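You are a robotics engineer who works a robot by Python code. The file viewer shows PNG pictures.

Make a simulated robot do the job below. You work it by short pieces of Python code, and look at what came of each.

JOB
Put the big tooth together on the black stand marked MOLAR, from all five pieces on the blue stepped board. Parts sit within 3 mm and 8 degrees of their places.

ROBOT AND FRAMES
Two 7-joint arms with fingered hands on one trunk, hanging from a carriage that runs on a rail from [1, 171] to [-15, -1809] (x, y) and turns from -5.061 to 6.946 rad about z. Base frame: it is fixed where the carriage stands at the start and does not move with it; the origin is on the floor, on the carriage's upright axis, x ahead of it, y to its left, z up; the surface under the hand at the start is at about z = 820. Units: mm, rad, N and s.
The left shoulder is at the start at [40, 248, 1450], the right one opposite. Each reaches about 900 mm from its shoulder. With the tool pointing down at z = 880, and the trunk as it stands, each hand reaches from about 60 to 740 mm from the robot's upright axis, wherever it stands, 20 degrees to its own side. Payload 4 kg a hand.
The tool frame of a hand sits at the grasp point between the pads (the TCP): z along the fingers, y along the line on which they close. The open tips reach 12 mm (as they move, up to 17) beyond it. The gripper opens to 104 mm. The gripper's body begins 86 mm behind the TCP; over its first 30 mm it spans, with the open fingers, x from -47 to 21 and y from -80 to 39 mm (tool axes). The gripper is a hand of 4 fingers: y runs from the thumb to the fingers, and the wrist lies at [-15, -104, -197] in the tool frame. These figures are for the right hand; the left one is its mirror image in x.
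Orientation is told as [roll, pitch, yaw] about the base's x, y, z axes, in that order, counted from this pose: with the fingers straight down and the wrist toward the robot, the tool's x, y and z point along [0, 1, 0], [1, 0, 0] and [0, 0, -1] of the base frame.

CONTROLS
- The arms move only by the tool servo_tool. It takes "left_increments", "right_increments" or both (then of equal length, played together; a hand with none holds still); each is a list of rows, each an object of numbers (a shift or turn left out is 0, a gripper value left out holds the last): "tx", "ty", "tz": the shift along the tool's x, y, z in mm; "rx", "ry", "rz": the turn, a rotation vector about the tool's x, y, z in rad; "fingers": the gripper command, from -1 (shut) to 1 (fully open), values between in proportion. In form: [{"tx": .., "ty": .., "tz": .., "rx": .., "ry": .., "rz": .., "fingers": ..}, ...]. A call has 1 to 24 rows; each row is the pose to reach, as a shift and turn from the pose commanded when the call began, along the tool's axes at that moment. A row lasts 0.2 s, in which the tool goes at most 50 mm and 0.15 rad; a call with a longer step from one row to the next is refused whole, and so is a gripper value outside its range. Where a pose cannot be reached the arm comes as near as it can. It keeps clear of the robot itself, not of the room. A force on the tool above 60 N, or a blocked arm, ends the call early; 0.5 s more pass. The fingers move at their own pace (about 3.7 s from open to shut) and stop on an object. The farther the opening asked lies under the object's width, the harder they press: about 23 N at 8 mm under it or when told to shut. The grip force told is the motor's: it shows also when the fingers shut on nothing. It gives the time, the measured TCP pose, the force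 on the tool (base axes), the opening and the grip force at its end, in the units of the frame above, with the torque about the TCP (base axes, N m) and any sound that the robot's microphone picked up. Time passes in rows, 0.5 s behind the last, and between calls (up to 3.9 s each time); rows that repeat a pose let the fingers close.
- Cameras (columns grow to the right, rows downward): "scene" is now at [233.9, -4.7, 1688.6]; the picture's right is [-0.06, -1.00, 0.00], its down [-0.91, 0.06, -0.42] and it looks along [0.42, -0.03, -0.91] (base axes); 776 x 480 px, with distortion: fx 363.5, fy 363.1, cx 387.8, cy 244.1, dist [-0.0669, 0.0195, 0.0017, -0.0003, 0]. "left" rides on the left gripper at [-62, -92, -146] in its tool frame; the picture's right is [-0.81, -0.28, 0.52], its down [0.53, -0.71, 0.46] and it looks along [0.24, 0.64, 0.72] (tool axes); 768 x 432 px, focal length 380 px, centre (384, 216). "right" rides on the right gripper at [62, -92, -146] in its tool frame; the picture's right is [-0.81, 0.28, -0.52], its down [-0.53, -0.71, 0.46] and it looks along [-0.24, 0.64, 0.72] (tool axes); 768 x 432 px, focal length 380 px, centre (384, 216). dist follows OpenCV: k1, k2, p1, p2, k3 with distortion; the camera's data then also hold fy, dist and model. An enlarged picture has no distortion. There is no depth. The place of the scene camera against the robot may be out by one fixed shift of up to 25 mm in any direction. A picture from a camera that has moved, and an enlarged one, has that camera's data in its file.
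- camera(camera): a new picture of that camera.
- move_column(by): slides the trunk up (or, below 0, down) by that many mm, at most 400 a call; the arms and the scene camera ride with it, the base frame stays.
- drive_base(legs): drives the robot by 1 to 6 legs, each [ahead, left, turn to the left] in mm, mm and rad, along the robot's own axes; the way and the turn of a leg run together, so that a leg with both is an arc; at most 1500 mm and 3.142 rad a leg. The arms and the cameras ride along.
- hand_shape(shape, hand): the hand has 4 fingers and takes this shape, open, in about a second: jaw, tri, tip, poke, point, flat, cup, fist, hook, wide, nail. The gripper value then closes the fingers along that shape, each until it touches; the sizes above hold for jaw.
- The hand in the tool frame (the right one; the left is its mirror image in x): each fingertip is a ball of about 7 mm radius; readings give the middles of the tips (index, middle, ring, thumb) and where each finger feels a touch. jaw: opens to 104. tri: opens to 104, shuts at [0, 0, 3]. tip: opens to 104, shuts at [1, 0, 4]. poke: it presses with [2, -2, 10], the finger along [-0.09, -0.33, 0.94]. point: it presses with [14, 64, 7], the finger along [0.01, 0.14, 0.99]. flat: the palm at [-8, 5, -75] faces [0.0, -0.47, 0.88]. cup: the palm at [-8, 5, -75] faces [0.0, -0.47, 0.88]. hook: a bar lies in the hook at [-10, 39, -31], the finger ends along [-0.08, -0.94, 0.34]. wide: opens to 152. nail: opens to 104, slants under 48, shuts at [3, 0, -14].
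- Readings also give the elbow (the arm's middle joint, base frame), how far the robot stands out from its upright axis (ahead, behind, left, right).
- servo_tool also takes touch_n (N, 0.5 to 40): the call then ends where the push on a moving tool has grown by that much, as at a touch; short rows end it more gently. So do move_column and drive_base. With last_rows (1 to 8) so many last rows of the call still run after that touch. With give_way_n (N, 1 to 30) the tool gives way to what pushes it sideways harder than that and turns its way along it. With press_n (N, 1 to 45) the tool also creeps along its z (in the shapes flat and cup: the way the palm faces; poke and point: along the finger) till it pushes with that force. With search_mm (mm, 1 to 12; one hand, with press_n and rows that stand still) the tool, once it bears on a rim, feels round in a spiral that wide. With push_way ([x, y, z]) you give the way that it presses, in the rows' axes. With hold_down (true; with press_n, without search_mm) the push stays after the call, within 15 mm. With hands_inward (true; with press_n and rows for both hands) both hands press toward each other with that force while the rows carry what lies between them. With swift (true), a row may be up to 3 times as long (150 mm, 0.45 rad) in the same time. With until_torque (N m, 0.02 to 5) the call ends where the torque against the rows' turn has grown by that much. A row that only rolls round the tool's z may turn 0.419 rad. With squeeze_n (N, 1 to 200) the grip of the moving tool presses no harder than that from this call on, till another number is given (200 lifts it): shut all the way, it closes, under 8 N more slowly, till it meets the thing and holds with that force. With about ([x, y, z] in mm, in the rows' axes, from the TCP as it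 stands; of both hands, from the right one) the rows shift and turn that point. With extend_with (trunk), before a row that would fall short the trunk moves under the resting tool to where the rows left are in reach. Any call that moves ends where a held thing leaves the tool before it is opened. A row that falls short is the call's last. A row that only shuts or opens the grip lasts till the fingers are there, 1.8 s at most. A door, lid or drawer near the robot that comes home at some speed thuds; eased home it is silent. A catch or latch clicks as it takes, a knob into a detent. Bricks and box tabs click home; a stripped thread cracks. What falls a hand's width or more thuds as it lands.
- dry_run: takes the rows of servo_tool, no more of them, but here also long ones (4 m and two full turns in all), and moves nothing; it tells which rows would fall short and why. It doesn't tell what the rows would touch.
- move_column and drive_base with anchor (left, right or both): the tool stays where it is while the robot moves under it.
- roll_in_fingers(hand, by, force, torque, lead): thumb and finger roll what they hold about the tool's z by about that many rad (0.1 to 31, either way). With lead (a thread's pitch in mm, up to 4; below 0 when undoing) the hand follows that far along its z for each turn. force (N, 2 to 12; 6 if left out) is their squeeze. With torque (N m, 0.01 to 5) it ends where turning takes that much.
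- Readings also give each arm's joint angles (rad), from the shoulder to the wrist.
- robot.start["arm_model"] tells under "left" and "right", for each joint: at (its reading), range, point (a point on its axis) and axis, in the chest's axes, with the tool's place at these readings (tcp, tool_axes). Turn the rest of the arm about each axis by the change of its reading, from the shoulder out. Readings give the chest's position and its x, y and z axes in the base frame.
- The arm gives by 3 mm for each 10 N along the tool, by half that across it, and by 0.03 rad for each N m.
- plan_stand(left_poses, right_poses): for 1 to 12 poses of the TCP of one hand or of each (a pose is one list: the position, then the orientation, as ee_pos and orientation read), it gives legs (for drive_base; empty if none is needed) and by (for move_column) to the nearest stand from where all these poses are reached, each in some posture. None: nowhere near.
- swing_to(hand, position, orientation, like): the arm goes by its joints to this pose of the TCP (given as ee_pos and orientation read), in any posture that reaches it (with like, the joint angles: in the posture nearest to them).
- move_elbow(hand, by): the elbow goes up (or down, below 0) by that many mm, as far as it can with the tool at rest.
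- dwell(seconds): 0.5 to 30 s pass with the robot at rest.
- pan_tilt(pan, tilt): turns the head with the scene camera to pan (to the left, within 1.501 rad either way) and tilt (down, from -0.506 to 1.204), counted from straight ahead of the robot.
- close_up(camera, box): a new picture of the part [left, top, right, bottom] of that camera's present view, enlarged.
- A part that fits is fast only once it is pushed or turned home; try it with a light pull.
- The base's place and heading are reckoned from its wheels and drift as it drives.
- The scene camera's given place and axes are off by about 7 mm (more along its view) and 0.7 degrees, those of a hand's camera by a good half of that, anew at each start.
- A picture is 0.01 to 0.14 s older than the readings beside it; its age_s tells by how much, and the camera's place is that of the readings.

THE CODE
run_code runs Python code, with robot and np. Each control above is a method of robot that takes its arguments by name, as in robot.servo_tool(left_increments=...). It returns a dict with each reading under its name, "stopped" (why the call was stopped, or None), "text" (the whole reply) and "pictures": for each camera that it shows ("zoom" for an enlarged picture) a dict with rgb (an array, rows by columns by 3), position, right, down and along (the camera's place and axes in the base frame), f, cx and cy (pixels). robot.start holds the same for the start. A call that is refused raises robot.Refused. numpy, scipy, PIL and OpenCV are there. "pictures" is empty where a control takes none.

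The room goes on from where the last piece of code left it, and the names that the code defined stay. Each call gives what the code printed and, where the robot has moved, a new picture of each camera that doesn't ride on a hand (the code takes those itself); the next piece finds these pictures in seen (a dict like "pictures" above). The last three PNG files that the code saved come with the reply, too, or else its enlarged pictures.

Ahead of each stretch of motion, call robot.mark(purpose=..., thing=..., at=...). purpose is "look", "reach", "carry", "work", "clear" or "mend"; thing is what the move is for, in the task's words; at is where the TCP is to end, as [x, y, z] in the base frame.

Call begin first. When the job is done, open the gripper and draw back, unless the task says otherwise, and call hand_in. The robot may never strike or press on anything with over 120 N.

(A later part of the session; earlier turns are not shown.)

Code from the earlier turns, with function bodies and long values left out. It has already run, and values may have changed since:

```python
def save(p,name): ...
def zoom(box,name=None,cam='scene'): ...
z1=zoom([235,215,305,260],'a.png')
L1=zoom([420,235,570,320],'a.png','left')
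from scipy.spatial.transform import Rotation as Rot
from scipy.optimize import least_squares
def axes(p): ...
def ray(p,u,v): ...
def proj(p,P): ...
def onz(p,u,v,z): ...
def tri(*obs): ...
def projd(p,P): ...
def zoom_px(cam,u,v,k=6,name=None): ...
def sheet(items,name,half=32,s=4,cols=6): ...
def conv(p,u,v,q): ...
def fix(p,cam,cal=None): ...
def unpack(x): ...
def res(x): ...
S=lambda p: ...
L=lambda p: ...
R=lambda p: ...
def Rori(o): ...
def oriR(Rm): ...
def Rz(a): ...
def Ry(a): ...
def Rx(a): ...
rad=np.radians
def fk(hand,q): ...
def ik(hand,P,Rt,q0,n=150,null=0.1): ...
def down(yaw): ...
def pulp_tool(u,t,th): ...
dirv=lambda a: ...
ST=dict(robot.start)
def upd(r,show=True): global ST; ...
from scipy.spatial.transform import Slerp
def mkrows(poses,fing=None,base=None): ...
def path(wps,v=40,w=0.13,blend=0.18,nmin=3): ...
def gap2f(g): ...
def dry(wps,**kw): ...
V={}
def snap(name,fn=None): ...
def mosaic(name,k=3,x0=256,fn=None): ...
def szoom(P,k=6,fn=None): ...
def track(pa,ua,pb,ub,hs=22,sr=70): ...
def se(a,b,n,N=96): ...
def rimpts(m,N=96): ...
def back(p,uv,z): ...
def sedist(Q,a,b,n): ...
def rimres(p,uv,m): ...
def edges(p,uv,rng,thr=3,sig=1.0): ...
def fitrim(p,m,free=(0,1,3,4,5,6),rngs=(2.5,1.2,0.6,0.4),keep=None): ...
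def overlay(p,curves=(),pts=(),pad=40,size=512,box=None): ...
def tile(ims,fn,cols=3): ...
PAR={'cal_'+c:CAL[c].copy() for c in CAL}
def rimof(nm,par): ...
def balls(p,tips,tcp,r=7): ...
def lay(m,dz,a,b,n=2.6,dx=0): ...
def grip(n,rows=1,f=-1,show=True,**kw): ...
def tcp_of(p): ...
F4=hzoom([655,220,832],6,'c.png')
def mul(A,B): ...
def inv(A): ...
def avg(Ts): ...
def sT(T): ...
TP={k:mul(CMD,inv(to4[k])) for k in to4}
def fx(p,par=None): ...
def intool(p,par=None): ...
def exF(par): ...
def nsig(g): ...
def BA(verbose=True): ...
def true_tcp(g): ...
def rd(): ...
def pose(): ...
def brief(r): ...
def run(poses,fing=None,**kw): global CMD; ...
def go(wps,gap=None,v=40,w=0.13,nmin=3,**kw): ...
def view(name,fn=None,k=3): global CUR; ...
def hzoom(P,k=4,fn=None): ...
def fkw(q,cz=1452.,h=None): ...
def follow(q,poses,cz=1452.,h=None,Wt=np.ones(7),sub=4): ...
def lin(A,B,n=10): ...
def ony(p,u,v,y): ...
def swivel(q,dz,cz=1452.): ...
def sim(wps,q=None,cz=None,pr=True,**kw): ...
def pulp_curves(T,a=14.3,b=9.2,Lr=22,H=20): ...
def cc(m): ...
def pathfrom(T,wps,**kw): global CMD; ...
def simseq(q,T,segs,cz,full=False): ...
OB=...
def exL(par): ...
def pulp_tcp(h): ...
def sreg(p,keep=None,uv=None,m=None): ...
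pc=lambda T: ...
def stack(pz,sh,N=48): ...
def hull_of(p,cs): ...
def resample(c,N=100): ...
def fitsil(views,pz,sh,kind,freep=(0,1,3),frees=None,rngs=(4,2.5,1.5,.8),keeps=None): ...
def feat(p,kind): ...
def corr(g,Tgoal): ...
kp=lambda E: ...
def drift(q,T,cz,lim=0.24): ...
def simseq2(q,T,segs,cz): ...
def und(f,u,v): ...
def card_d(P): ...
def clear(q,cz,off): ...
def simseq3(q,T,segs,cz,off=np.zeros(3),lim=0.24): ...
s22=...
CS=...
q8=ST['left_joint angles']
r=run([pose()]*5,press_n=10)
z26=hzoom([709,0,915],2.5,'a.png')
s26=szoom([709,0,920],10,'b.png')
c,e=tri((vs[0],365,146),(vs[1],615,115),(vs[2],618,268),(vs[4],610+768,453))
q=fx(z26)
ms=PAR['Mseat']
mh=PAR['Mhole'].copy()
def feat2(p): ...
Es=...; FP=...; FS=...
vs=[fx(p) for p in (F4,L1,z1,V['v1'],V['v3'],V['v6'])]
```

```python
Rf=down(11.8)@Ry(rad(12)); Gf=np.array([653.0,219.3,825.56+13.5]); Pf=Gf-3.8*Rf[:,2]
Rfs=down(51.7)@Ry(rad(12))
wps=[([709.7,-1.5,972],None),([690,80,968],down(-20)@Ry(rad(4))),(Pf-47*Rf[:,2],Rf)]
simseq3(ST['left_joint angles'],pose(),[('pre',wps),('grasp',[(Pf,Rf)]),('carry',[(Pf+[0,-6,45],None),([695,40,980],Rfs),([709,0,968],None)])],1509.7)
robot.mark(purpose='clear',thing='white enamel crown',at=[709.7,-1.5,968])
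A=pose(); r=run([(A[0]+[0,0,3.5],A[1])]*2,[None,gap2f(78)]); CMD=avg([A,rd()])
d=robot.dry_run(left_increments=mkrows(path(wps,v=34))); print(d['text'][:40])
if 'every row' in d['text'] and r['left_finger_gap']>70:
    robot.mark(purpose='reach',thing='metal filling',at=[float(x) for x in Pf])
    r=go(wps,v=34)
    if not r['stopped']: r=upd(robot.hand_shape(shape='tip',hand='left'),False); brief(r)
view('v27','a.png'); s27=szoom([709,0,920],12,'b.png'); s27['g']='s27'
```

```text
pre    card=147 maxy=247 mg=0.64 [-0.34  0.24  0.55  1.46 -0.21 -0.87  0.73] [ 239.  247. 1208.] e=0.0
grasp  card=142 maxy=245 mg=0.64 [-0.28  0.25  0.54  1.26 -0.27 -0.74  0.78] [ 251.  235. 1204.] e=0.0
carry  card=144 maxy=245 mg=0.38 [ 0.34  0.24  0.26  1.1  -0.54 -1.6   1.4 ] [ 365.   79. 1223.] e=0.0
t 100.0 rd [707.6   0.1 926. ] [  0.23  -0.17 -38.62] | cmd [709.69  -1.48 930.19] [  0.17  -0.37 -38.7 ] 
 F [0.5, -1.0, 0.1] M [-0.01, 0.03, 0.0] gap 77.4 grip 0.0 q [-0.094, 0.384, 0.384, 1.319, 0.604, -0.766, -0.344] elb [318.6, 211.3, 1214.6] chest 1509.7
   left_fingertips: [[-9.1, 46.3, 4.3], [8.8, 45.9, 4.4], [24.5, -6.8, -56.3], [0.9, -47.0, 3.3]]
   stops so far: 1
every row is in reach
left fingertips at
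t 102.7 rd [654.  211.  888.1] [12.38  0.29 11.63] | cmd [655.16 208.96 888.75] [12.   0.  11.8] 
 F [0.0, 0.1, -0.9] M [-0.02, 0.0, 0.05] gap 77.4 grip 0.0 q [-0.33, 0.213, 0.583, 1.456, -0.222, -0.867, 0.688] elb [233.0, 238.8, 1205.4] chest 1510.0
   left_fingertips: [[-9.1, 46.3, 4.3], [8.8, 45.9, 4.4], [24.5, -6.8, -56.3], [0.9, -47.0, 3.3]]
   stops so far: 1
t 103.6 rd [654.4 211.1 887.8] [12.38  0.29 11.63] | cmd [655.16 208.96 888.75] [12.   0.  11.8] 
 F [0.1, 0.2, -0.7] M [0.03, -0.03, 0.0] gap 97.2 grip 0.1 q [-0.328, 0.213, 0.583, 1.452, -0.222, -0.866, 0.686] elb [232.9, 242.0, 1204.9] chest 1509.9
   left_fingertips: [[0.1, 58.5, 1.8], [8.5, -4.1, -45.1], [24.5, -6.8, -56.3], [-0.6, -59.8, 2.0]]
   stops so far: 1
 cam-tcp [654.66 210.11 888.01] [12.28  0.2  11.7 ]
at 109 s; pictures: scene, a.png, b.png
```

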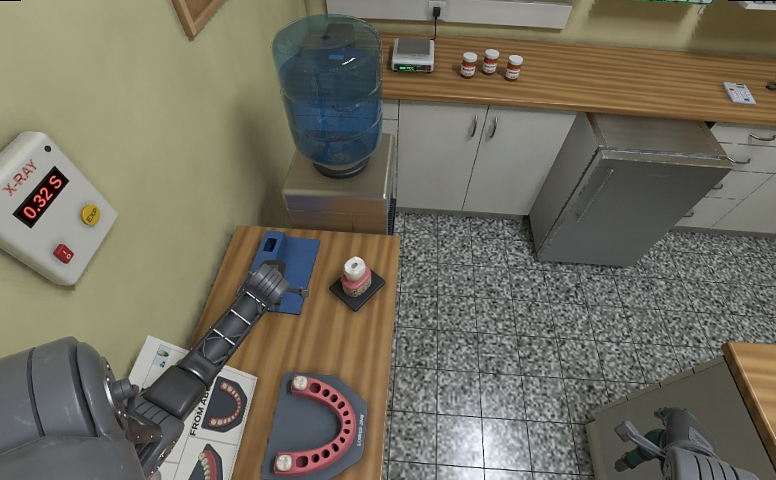

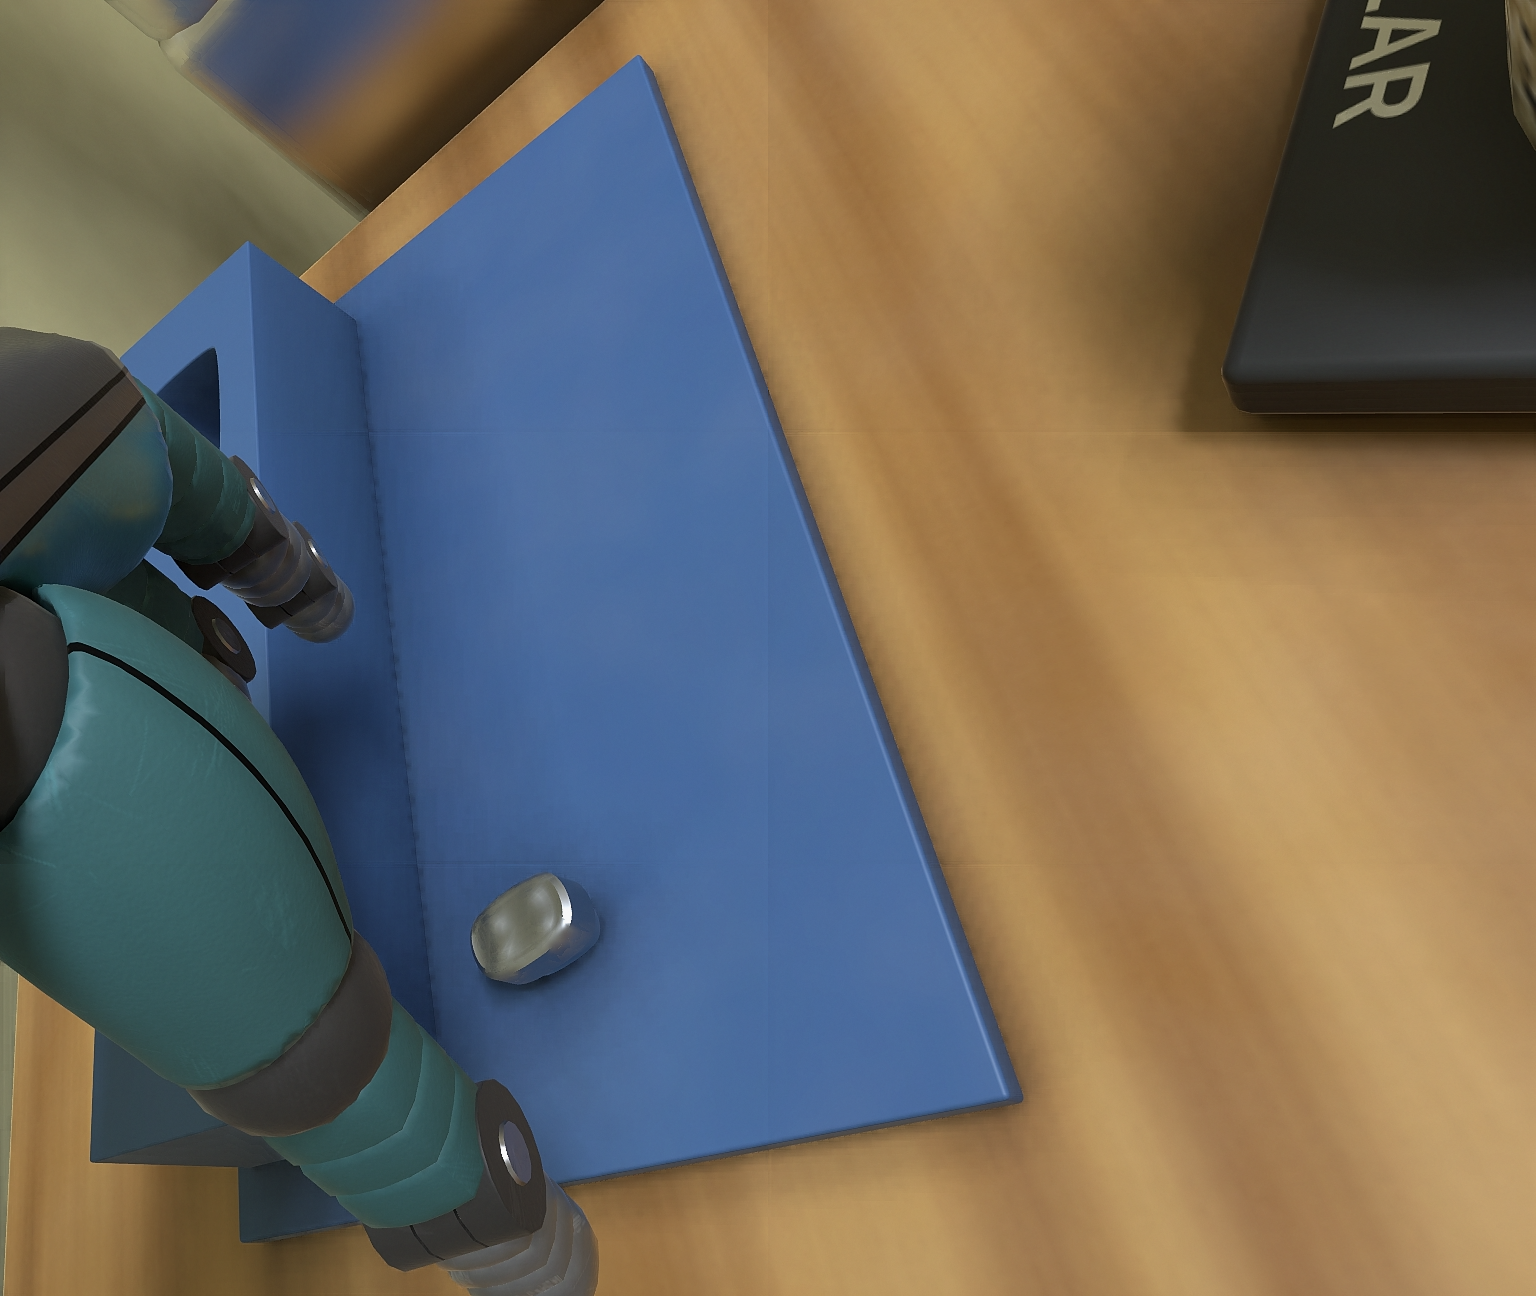

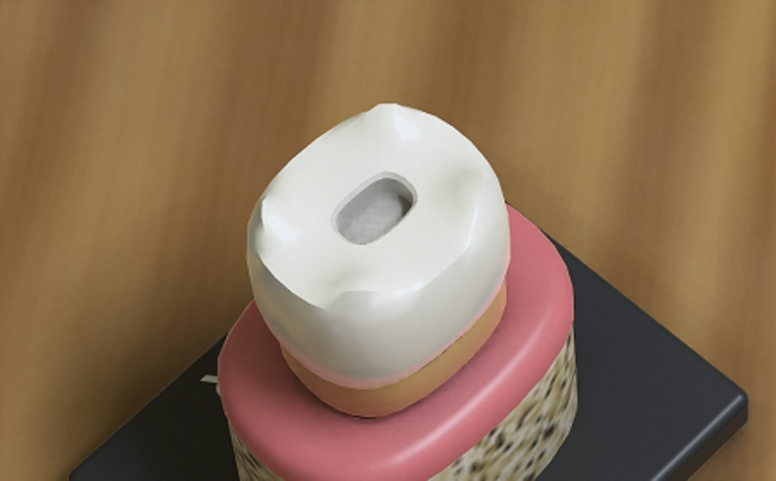

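```python
TP['v27']=avg([rd(),tcp_of(V['v27'])])
for n,(u,v),s in [('B1',(639,54),.35),('B2',(1015,1101),.3),('T2',(247,240),.35),('T2b',(357,320),.7),('K1',(1222,374),1)]: OB.append((n,'left',V['v27'],u+768,v,s))
BA(False); print(PAR['n_v27'])
z27=hzoom([653,219,835],6,'b.png')
ps_=(F4,L1,V['v1'],V['v3'],V['v6'],z27)
FP[2]=PAR['XB2'][2]
FP,FS,Es=fitsil([feat2(fx(p)) for p in ps_],[653.1,219.6,FP[2],-78.2],[2.8,0,8,4.5,7,12,8.2,16,12,8.2,17.2,11,7],'rgb',frees=[2,3,4,5,6,7,8,9],rngs=(1,.7,.5,.4))
tile([overlay(fx(p),stack(FP,FS),[E],pad=8) for p,E in zip(ps_,Es)],'a.png')
T27=true_tcp('v27'); print(sT(T27),T27[1].T@(FP[:3]+[0,0,13.5]-T27[0]))
```

```text
cost 124.78738592362185 2076
Mhole [531.55  63.09 853.29 -49.22  10.33   6.98   2.82] [0.39 0.32 0.87]
Mroot [515.23 215.76 878.71  27.6   26.88  22.03   2.59] [0.37 0.34 0.7 ]
Mseat [709.14  -0.33 907.1  -38.29  26.88  22.03   2.59] [0.47 0.41 0.71]
Mstand [709.65  -0.62 887.54 -38.14  10.82  15.28   2.77  13.47] [0.51 0.43 0.73]
XB2 [606.74 152.1  825.83] [0.37 0.32 0.73]
XH1 [684.11 282.58 870.16] [0.47 0.41 0.67]
XK1 [692.37  81.   832.8 ] [0.61 0.44 0.97]
XT1 [627.66 256.04 869.99] [0.43 0.37 0.68]
cal_left [-0.36  0.65  0.48] [-0.28 -0.23  0.13]
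pre [ 0.15 -0.12] 0.023325692085146326
[ 0.43 -0.1   0.08 -0.    0.   -0.  ]
fit [652.66 219.1  825.83 -78.59] [ 2.8   0.    7.62  3.31  8.24 11.75  7.32 15.18 11.78  8.44 17.2  11.    7.  ] mad 0.138
[654.53 210.02 887.33] [12.25  0.32 11.63] [-1.13  0.27 48.87]
at 111 s; pictures: b.png, a.png
```

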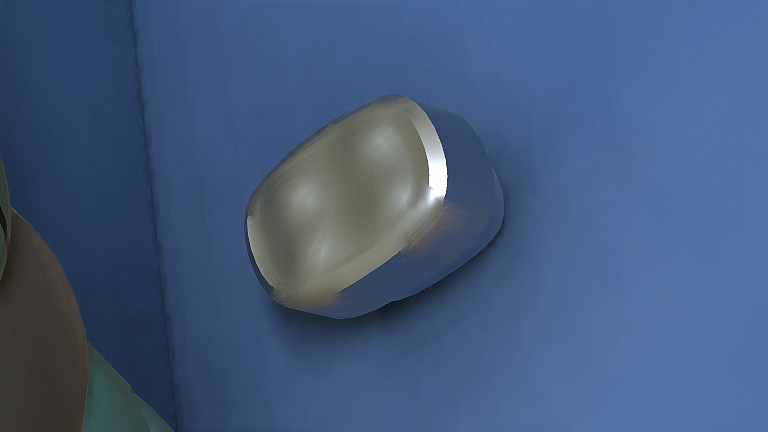

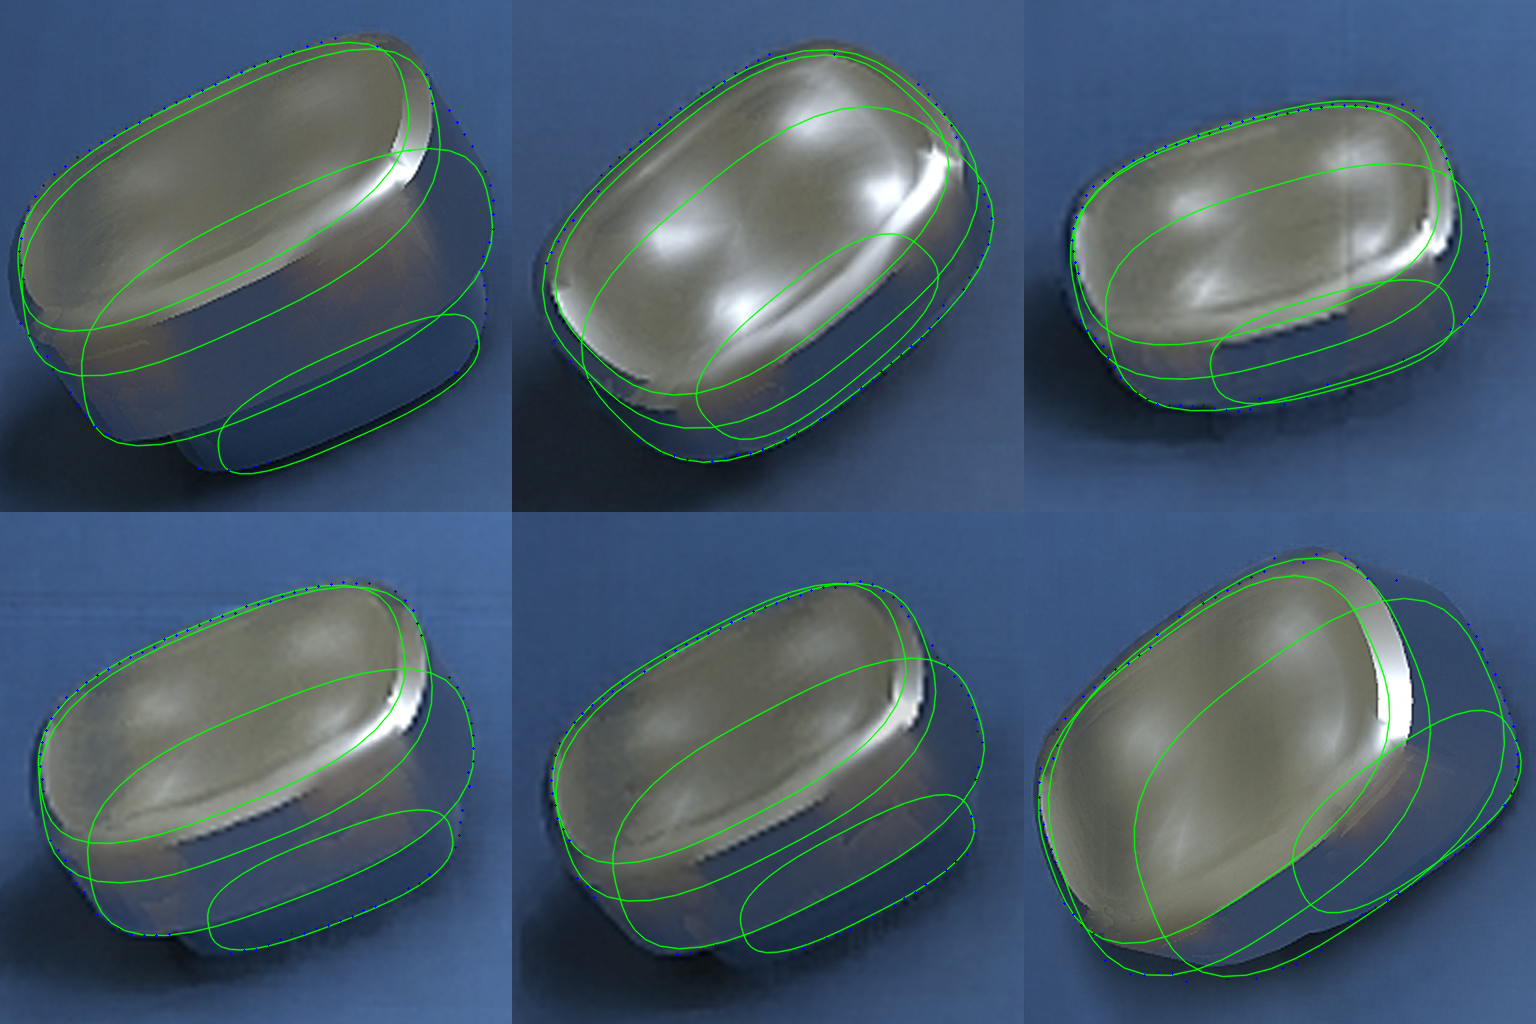

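```python
capP=[(z27,[(398,95),(375,101),(340,118),(300,146),(270,176),(250,202),(245,230),(250,262),(265,291),(285,307),(310,314),(340,319),(365,314),(430,105),(460,117),(478,137),(490,163)]),
 (F4,[(435,81),(410,85),(370,100),(330,121),(298,142),(278,164),(273,188),(278,210),(295,237),(312,257),(330,262),(345,259),(400,240),(450,214),(478,190),(488,165),(484,145),(462,106),(452,89)]),
 (L1,[(636,66),(600,84),(570,110),(559,131),(572,155),(604,177),(640,164),(668,138),(679,114),(667,84)])]
stemP=[(z27,[(501,188),(504,212),(495,238),(470,260),(435,283),(400,299)]),(F4,[(358,273),(375,275),(420,260),(460,239),(478,222),(485,200)])]
def fill_parts(x,z0):
    pz=np.array([x[0],x[1],z0,x[2]]); a,b,h0,h1,sa,sb=x[3:9]
    return stack(pz,[2.8,h0,a,b,h1,a,b,h1+1.2,a-1,b-1]),stack(pz,[2.8,0,sa-.7,sb-.7,1,sa,sb,h0,sa,sb])
def hd(p,cs,pts):
    eq=hull_of(p,cs)[1]; s=p['f']/((cs[0][0]-p['position'])@p['along']); return ((np.array(pts)+.5)@eq[:,:2].T+eq[:,2]).max(1)/s
def f(x):
    c,s=fill_parts(x,FP[2]); return np.concatenate([hd(fx(p),c,P) for p,P in capP]+[hd(fx(p),s,P) for p,P in stemP])
so=least_squares(f,[653.5,219.5,-78,12,8.2,7,16,8.8,5.4]); FX=so.x; print(FX,so.fun.std())
tile([overlay(fx(p),sum(fill_parts(FX,FP[2]),[]),pad=8) for p in (z27,F4,L1)],'a.png')
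Gf=np.array([FX[0],FX[1],FP[2]+13.3]); print(T27[1].T@(Gf-T27[0]))
```

```text
[653.21 219.19 -78.41  11.98   7.68   8.16  15.88   8.56   4.58] 0.20149101403745012
[-1.18  0.83 49.06]
at 111 s; pictures: a.png
```

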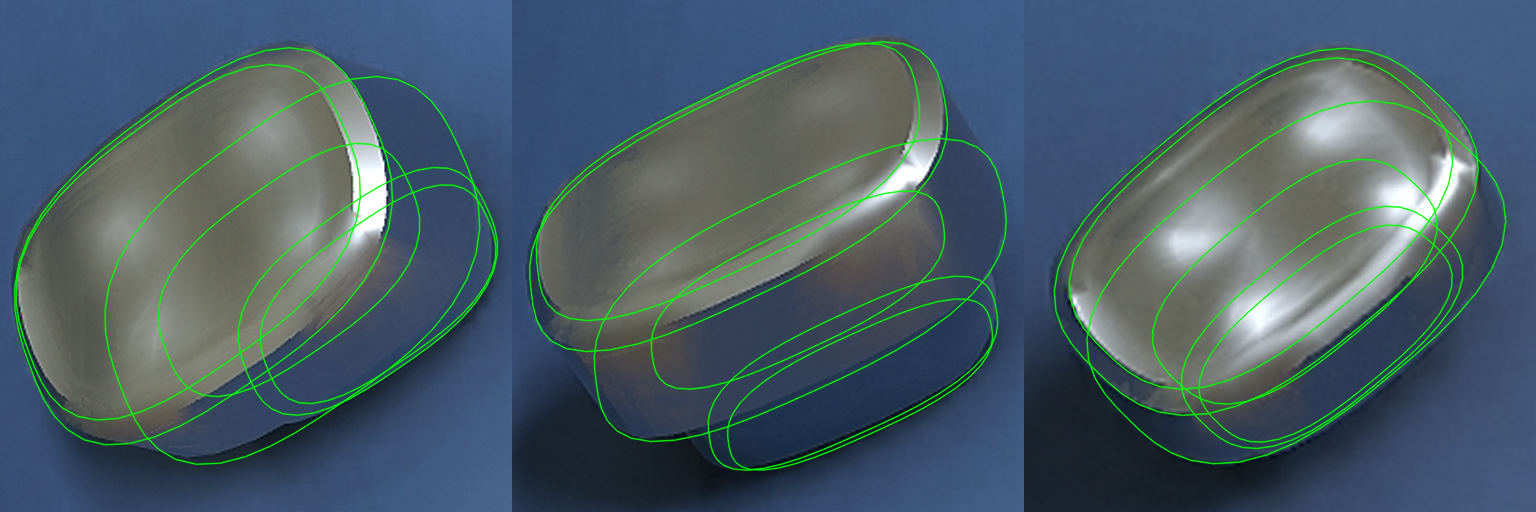

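```python
Rf=down(11.6)@Ry(rad(12)); Tgoal=(Gf-Rf@[0.1,-0.6,3.8],Rf); CMD=T27
r=go([Tgoal],v=6,gap=30)
if not r['stopped'] and np.linalg.norm(r['left_ft_force'])<3: r=run([pose()]*2,-1,squeeze_n=8)
view('v28'); z28=hzoom([653,219,836],4,'a.png')
tile([overlay(fx(z28),sum(fill_parts(FX,FP[2]),[]),pad=90,size=760)],'b.png')
```

```text
t 115.4 rd [653.7 218.7 844.4] [12.15  0.   12.15] | cmd [653.97 218.45 842.83] [12.   0.  11.6] 
 F [0.2, 0.9, 0.2] M [0.0, -0.02, 0.01] gap 30.8 grip 0.1 q [-0.265, 0.218, 0.581, 1.265, -0.293, -0.733, 0.744] elb [247.3, 228.6, 1199.7] chest 1509.9
   left_fingertips: [[0.0, 22.3, 4.6], [9.2, -3.5, -46.9], [24.1, -6.4, -54.8], [-0.4, -23.2, 2.5]]
   stops so far: 1
t 117.3 rd [653.7 218.8 844.4] [12.15 -0.11 12.15] | cmd [653.97 218.45 842.83] [12.   0.  11.6] 
 F [-0.4, 0.8, 0.2] M [-0.04, 0.01, -0.01] gap 10.6 grip 7.8 q [-0.265, 0.218, 0.581, 1.265, -0.293, -0.733, 0.744] elb [247.3, 228.6, 1199.7] chest 1509.9
   left_mean force: [-0.03, 0.1, -0.07]
   left_fingertips: [[-0.3, 11.7, 4.5], [8.6, -2.0, -54.4], [24.8, -6.8, -63.3], [-0.4, -12.9, 2.1]]
   left_touch: [[-1.2, 6.2, 3.8], -, -, [-0.5, -7.2, 3.6]]
   stops so far: 1
 cam-tcp [654.57 218.29 845.08] [12.26 -0.25 12.22]
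at 117 s; pictures: scene, a.png, b.png
```

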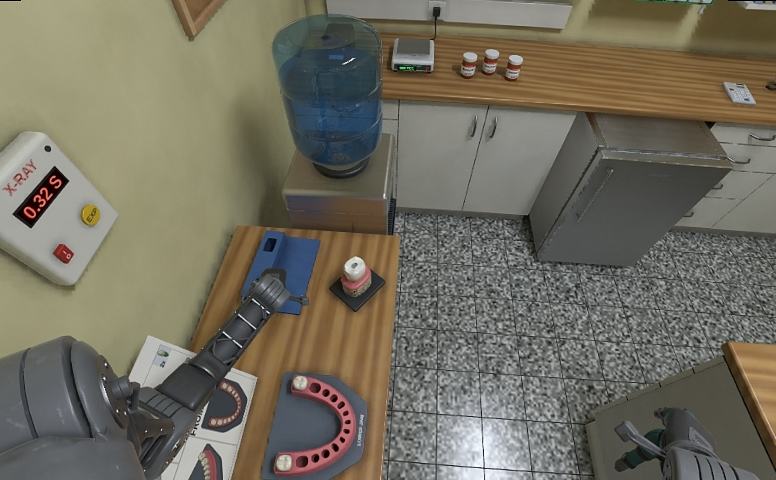

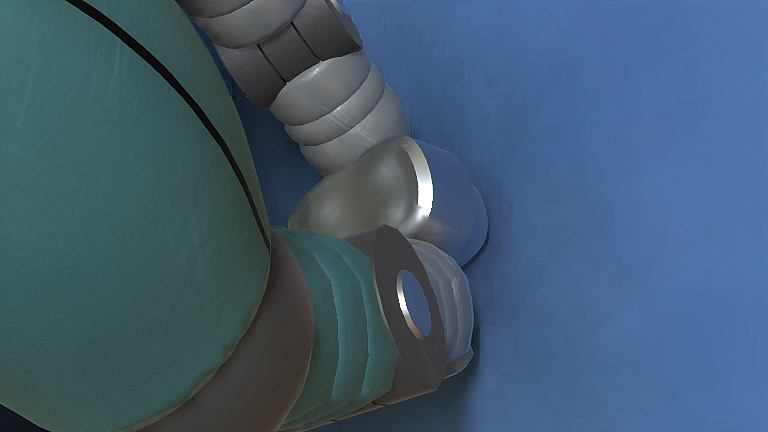

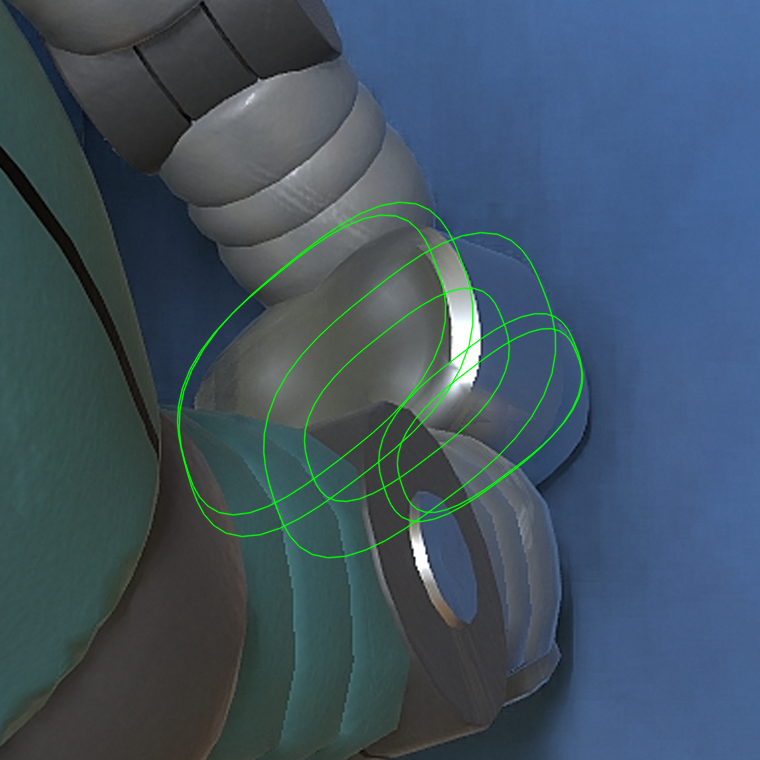

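```python
TP['v28']=avg([rd(),tcp_of(V['v28'])]); q=fx(V['v28'])
its=[[n,V['v28'],*(proj(q,PAR['X'+n])[0]-.5)] for n in('B2','T2','K1','T2b')]; print([(i[0],round(i[2]-768),round(i[3])) for i in its]); sheet(its,'a.png')
z28=hzoom([653,219,836],6,'b.png')
tile([overlay(fx(z28),sum(fill_parts(FX,FP[2]),[]),pad=50,size=760)],'c.png')
```

```text
[('B2', 970, 1063), ('T2', 152, 121), ('K1', 1250, 169), ('T2b', 281, 222)]
at 117 s; pictures: a.png, b.png, c.png
```

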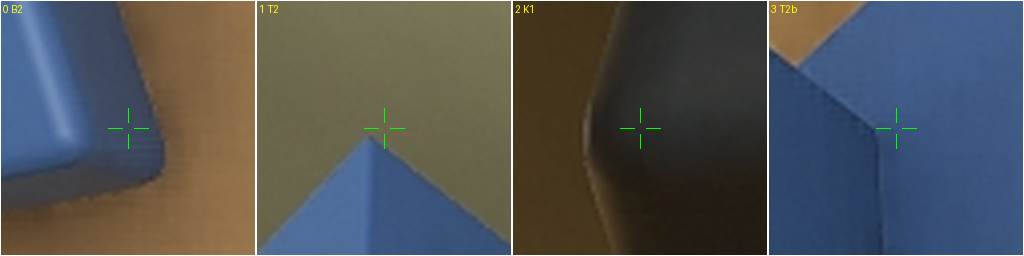

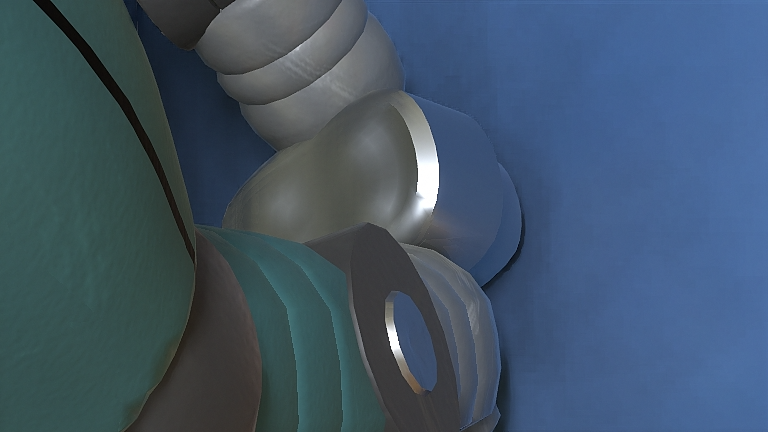

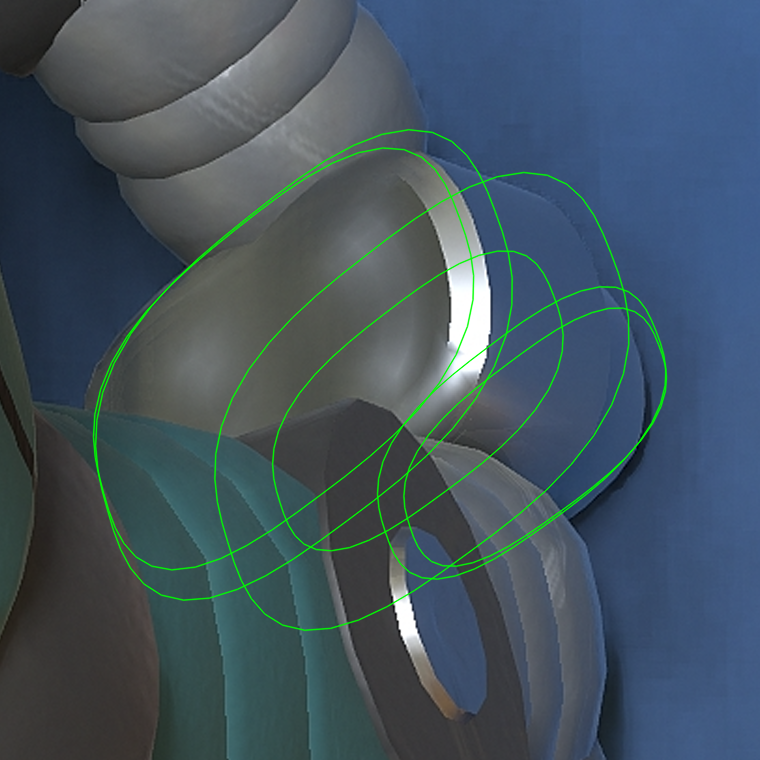

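```python
for it,c,s in zip(its,[(-40,32),(-15,8),(-55,5),(-19,5)],[.3,.35,1,.7]): OB.append((it[0],'left',it[1],it[2]+c[0]/4,it[3]+c[1]/4,s))
BA(False); T28=true_tcp('v28'); print(sT(T28))
Tf=(np.array([FX[0],FX[1],FP[2]]),Rz(rad(FX[2]))); Tft=mul(inv(T28),Tf); print(Tft[0])
CMD=T28; ms=PAR['Mseat']
Th=(ms[:3]+[-0.6,0.3,31.6],Rz(rad(-38.5)))
Tpre=mul((Th[0]+[0,0,15]-16*dirv(-38.5),Th[1]),inv(Tft)); print(sT(Tpre))
robot.mark(purpose='carry',thing="metal filling, into the crown's pocket",at=[float(x) for x in mul(Th,inv(Tft))[0]-[0,0,3]])
r=go([(T28[0]+[1,-5,26],None)],v=10)
if r['left_grasp_force']>4 and r['left_finger_gap']>8 and not r['stopped']:
    Rm=Slerp([0,1],Rot.from_matrix([pose()[1],Tpre[1]]))
    wps=[([683,80,978],Rm(0.75).as_matrix()),Tpre]
    simseq3(ST['left_joint angles'],pose(),[('carry',wps)],1509.7)
    d=robot.dry_run(left_increments=mkrows(path(wps,v=28))); print(d['text'][:40])
    if 'every row' in d['text']: r=go(wps,v=28)
view('v29','a.png'); z29=hzoom(pose()[0]+[3,-3,-22],3.5,'b.png'); s29=szoom([705,5,945],10,'c.png'); s29['g']='s29'
```

```text
cost 127.43744748169695 2090
Mhole [531.51  63.14 853.51 -49.2   10.33   6.98   2.82] [0.39 0.32 0.87]
Mroot [515.16 215.76 878.95  27.63  26.88  22.03   2.59] [0.36 0.34 0.69]
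Mseat [709.04  -0.25 907.25 -38.25  26.88  22.03   2.59] [0.46 0.41 0.7 ]
Mstand [709.56  -0.49 887.74 -38.13  10.82  15.27   2.77  13.46] [0.5  0.43 0.73]
XB2 [606.57 152.17 826.18] [0.36 0.31 0.71]
XH1 [684.   282.64 870.36] [0.46 0.4  0.66]
XK1 [692.28  81.14 833.09] [0.61 0.43 0.95]
XT1 [627.54 256.07 870.22] [0.42 0.36 0.66]
cal_left [-0.32  0.53  0.34] [-0.3  -0.25  0.12]
pre [ 0.13 -0.06] 0.020610287647107983
[654.45 217.76 844.3 ] [12.11 -0.17 12.18]
[-2.25 -0.97 18.41]
[697.79   9.7  972.32] [12.11 -0.17 52.09]
t 118.7 rd [654.7 212.8 870.8] [12.15 -0.11 12.15] | cmd [655.45 212.76 870.3 ] [12.11 -0.17 12.18] 
 F [-0.3, -0.2, -0.2] M [0.0, 0.02, 0.03] gap 11.1 grip 7.9 q [-0.298, 0.208, 0.586, 1.379, -0.26, -0.81, 0.712] elb [238.1, 231.3, 1203.8] chest 1509.9
   left_fingertips: [[-0.3, 11.7, 4.5], [8.2, -1.6, -57.9], [25.1, -4.5, -64.9], [-1.1, -13.5, 2.7]]
   left_touch: [[0.2, 7.4, 3.9], -, -, [-1.1, -8.0, 3.1]]
   stops so far: 1
carry  card=153 maxy=238 mg=0.37 [ 0.28  0.24  0.26  1.18 -0.52 -1.64  1.39] [ 356.   92. 1217.] e=0.0
every row is in reach
left fingertips at
t 121.4 rd [696.   10.5 972.9] [12.03 -0.17 51.97] | cmd [697.79   9.7  972.32] [12.11 -0.17 52.09] 
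 F [0.0, -0.8, -0.3] M [-0.02, 0.0, 0.03] gap 11.1 grip 8.1 q [0.267, 0.232, 0.271, 1.199, -0.525, -1.63, 1.388] elb [351.2, 93.3, 1217.0] chest 1510.0
   left_fingertips: [[-0.3, 11.7, 4.5], [8.2, -1.6, -57.9], [25.1, -4.5, -64.9], [-1.1, -13.5, 2.7]]
   left_touch: [[-0.4, 7.1, 4.0], -, -, [-0.6, -8.2, 3.6]]
   stops so far: 1
 cam-tcp [694.61   9.81 972.62] [12.1  -0.18 51.87]
at 121 s; pictures: scene, a.png, b.png, c.png
```

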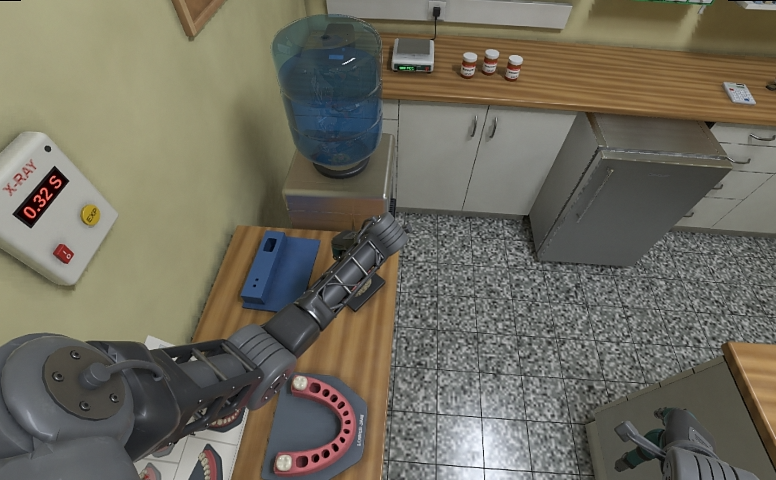

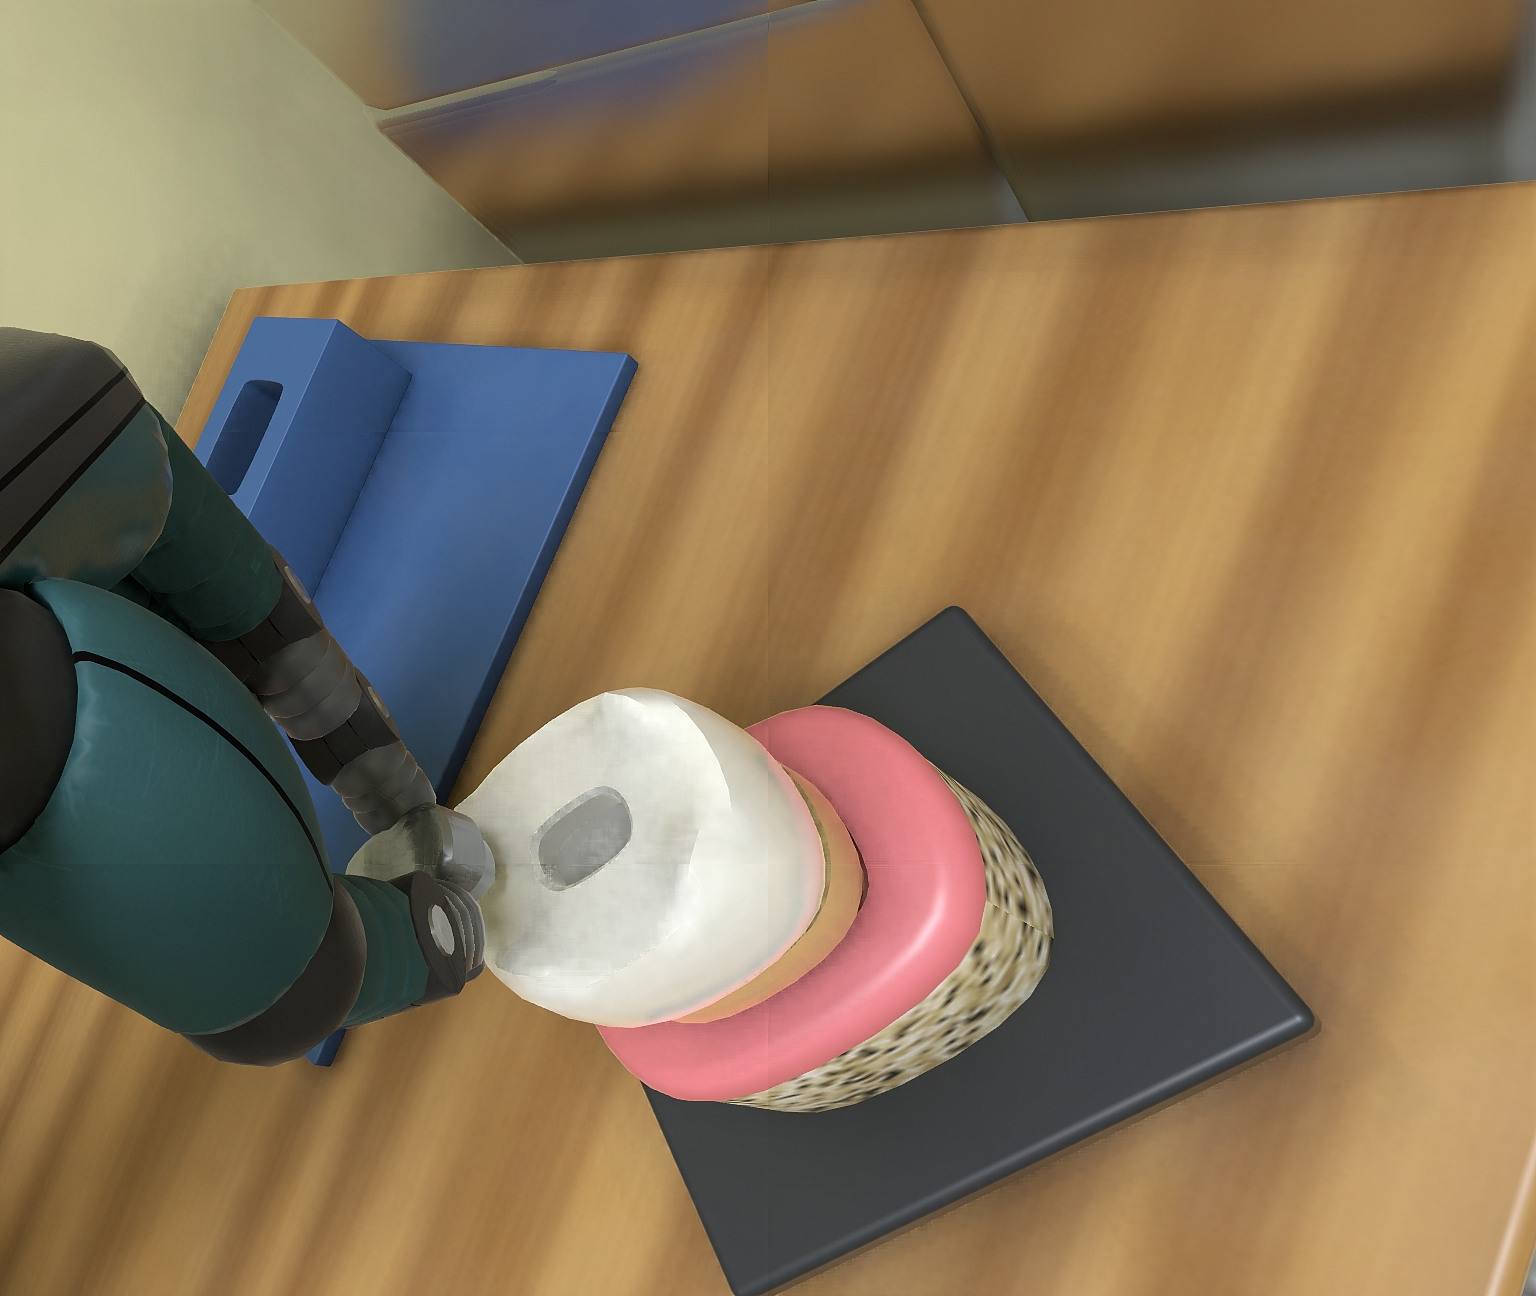

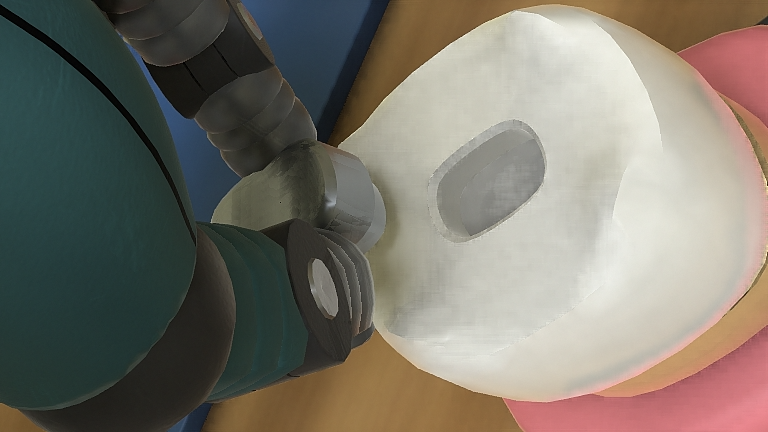

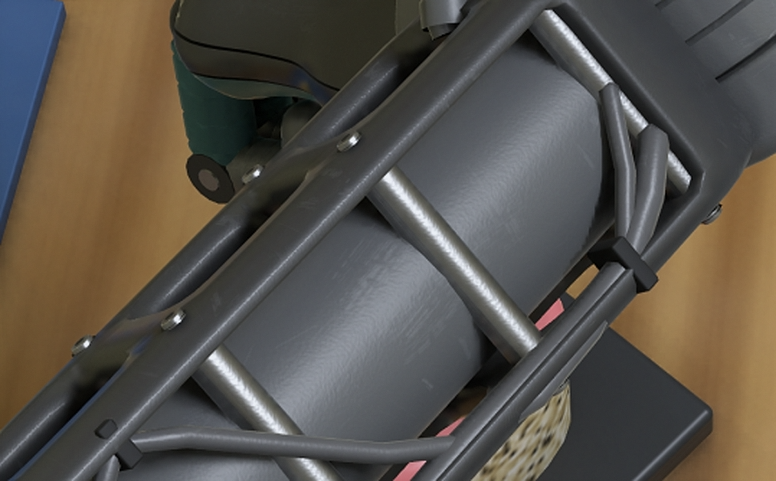

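```python
TP['v29']=avg([rd(),tcp_of(V['v29'])])
for n,(u,v),s in [('B1',(627,353),.35),('T2',(338,319),.35),('T3',(255,317),.35),('T2b',(412,376),.7),('K2',(955,604),1)]: OB.append((n,'left',V['v29'],u+768,v,s))
ze=hzoom(ms[:3]+24*dirv(-50),6,'b.png')
BA(False); print(PAR['n_v29']); ms=PAR['Mseat']; T29=true_tcp('v29'); print(sT(T29))
q22=sreg(s22,uv=(380,279),keep=lambda E:(E[:,1]>275)|(E[:,0]>478))
q27=fx(s27); sh=[]
for ua,ub,z in [((728,390),(741,398),831),((200,370),(212,381),831),((545,390),(559,399),860)]:
    w,sc=track(s22,ua,s27,ub,hs=14,sr=12); sh.append(onz(q22,*ua,z)-onz(q27,*w,z)); print(w,sc,sh[-1])
q27['position']=q27['position']+np.mean(sh,0)
mh=PAR['Mhole'].copy(); mh[3]=-38.5; mh[:3]=onz(q27,375,208,ms[2]+31.5); m1,E1,_=fitrim(q27,mh,free=(0,1,3),rngs=(.5,.35,.3)); print('scene',m1[:4]-ms[:4],len(E1))
qh=fx(z29); E2=np.array([(514,120),(490,129),(460,148),(437,168),(427,187),(430,212),(441,234),(458,243),(480,236),(510,217),(535,195),(546,172),(543,146),(532,127)])+.5
mh[:3]=onz(qh,487,181,ms[2]+31.5)
m2=mh.copy(); so=least_squares(lambda x:rimres(qh,E2,np.r_[x[:2],mh[2],x[2],mh[4:]]),mh[[0,1,3]]); m2[[0,1,3]]=so.x; print('hand',m2[:4]-ms[:4],so.fun.std())
so=least_squares(lambda x:np.r_[rimres(q27,E1,np.r_[x,mh[4:]]),2*rimres(qh,E2,np.r_[x,mh[4:]])],mh[:4]); MH=np.r_[so.x,mh[4:]]; print('both',MH[:4]-ms[:4],'free height',PAR['Mhole'][2]-PAR['XTC'][2],PAR['Mhole'][2]-PAR['XB2'][2]+4)
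Tfw=mul(T29,Tft); fx_=np.r_[Tfw[0][:2],np.degrees(np.arctan2(Tfw[1][1,0],Tfw[1][0,0])),FX[3:]]; print(Tfw[0],fx_[2])
z29b=hzoom((Tfw[0]+MH[:3])/2+[0,0,4],5)
tile([overlay(fx(z29b),sum(fill_parts(fx_,Tfw[0][2]),[])+[rimpts(MH)],pad=20,size=900),overlay(fx(ze),[rimpts(ms)],box=(150,0,432),size=900)],'a.png'); save(z29b,'c.png')
```

```text
cost 128.65524603428435 2106
Mhole [531.57  63.13 853.42 -49.2   10.33   6.98   2.82] [0.38 0.32 0.86]
Mroot [515.2  215.79 878.89  27.62  26.88  22.03   2.59] [0.35 0.34 0.68]
Mseat [709.15  -0.28 907.2  -38.25  26.88  22.03   2.59] [0.44 0.39 0.69]
Mstand [709.68  -0.53 887.69 -38.13  10.82  15.28   2.77  13.47] [0.47 0.41 0.72]
XB2 [606.65 152.19 826.11] [0.34 0.3  0.69]
XH1 [684.07 282.68 870.33] [0.45 0.39 0.65]
XK1 [692.45  81.12 832.91] [0.56 0.42 0.88]
XT1 [627.61 256.11 870.18] [0.41 0.35 0.65]
cal_left [-0.36  0.53  0.39] [-0.3  -0.24  0.12]
pre [ 0.11 -0.06] 0.023105857569329338
[-0.02  0.12  0.13 -0.    0.    0.  ]
[695.09  10.18 972.6 ] [12.08 -0.13 51.92]
sreg [ 4.55  1.9   0.   -0.51] 54 0.111
[741.1 401.2] 0.994908 [-4.72 -1.73  0.  ]
[211.94 381.16] 0.9784981 [-4.72 -1.88  0.  ]
[558.13 400.5 ] 0.9748814 [-4.92 -1.7   0.  ]
scene [ 1.53  1.61 31.5  -1.56] 86
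hand [-1.    2.48 31.5  -1.55] 0.1385133855689955
both [-0.51  0.83 34.4  -2.1 ] free height 33.04043509482324 31.31438353106364
[693.21  10.47 954.13] -38.66449021909333
at 121 s; pictures: b.png, a.png, c.png
```

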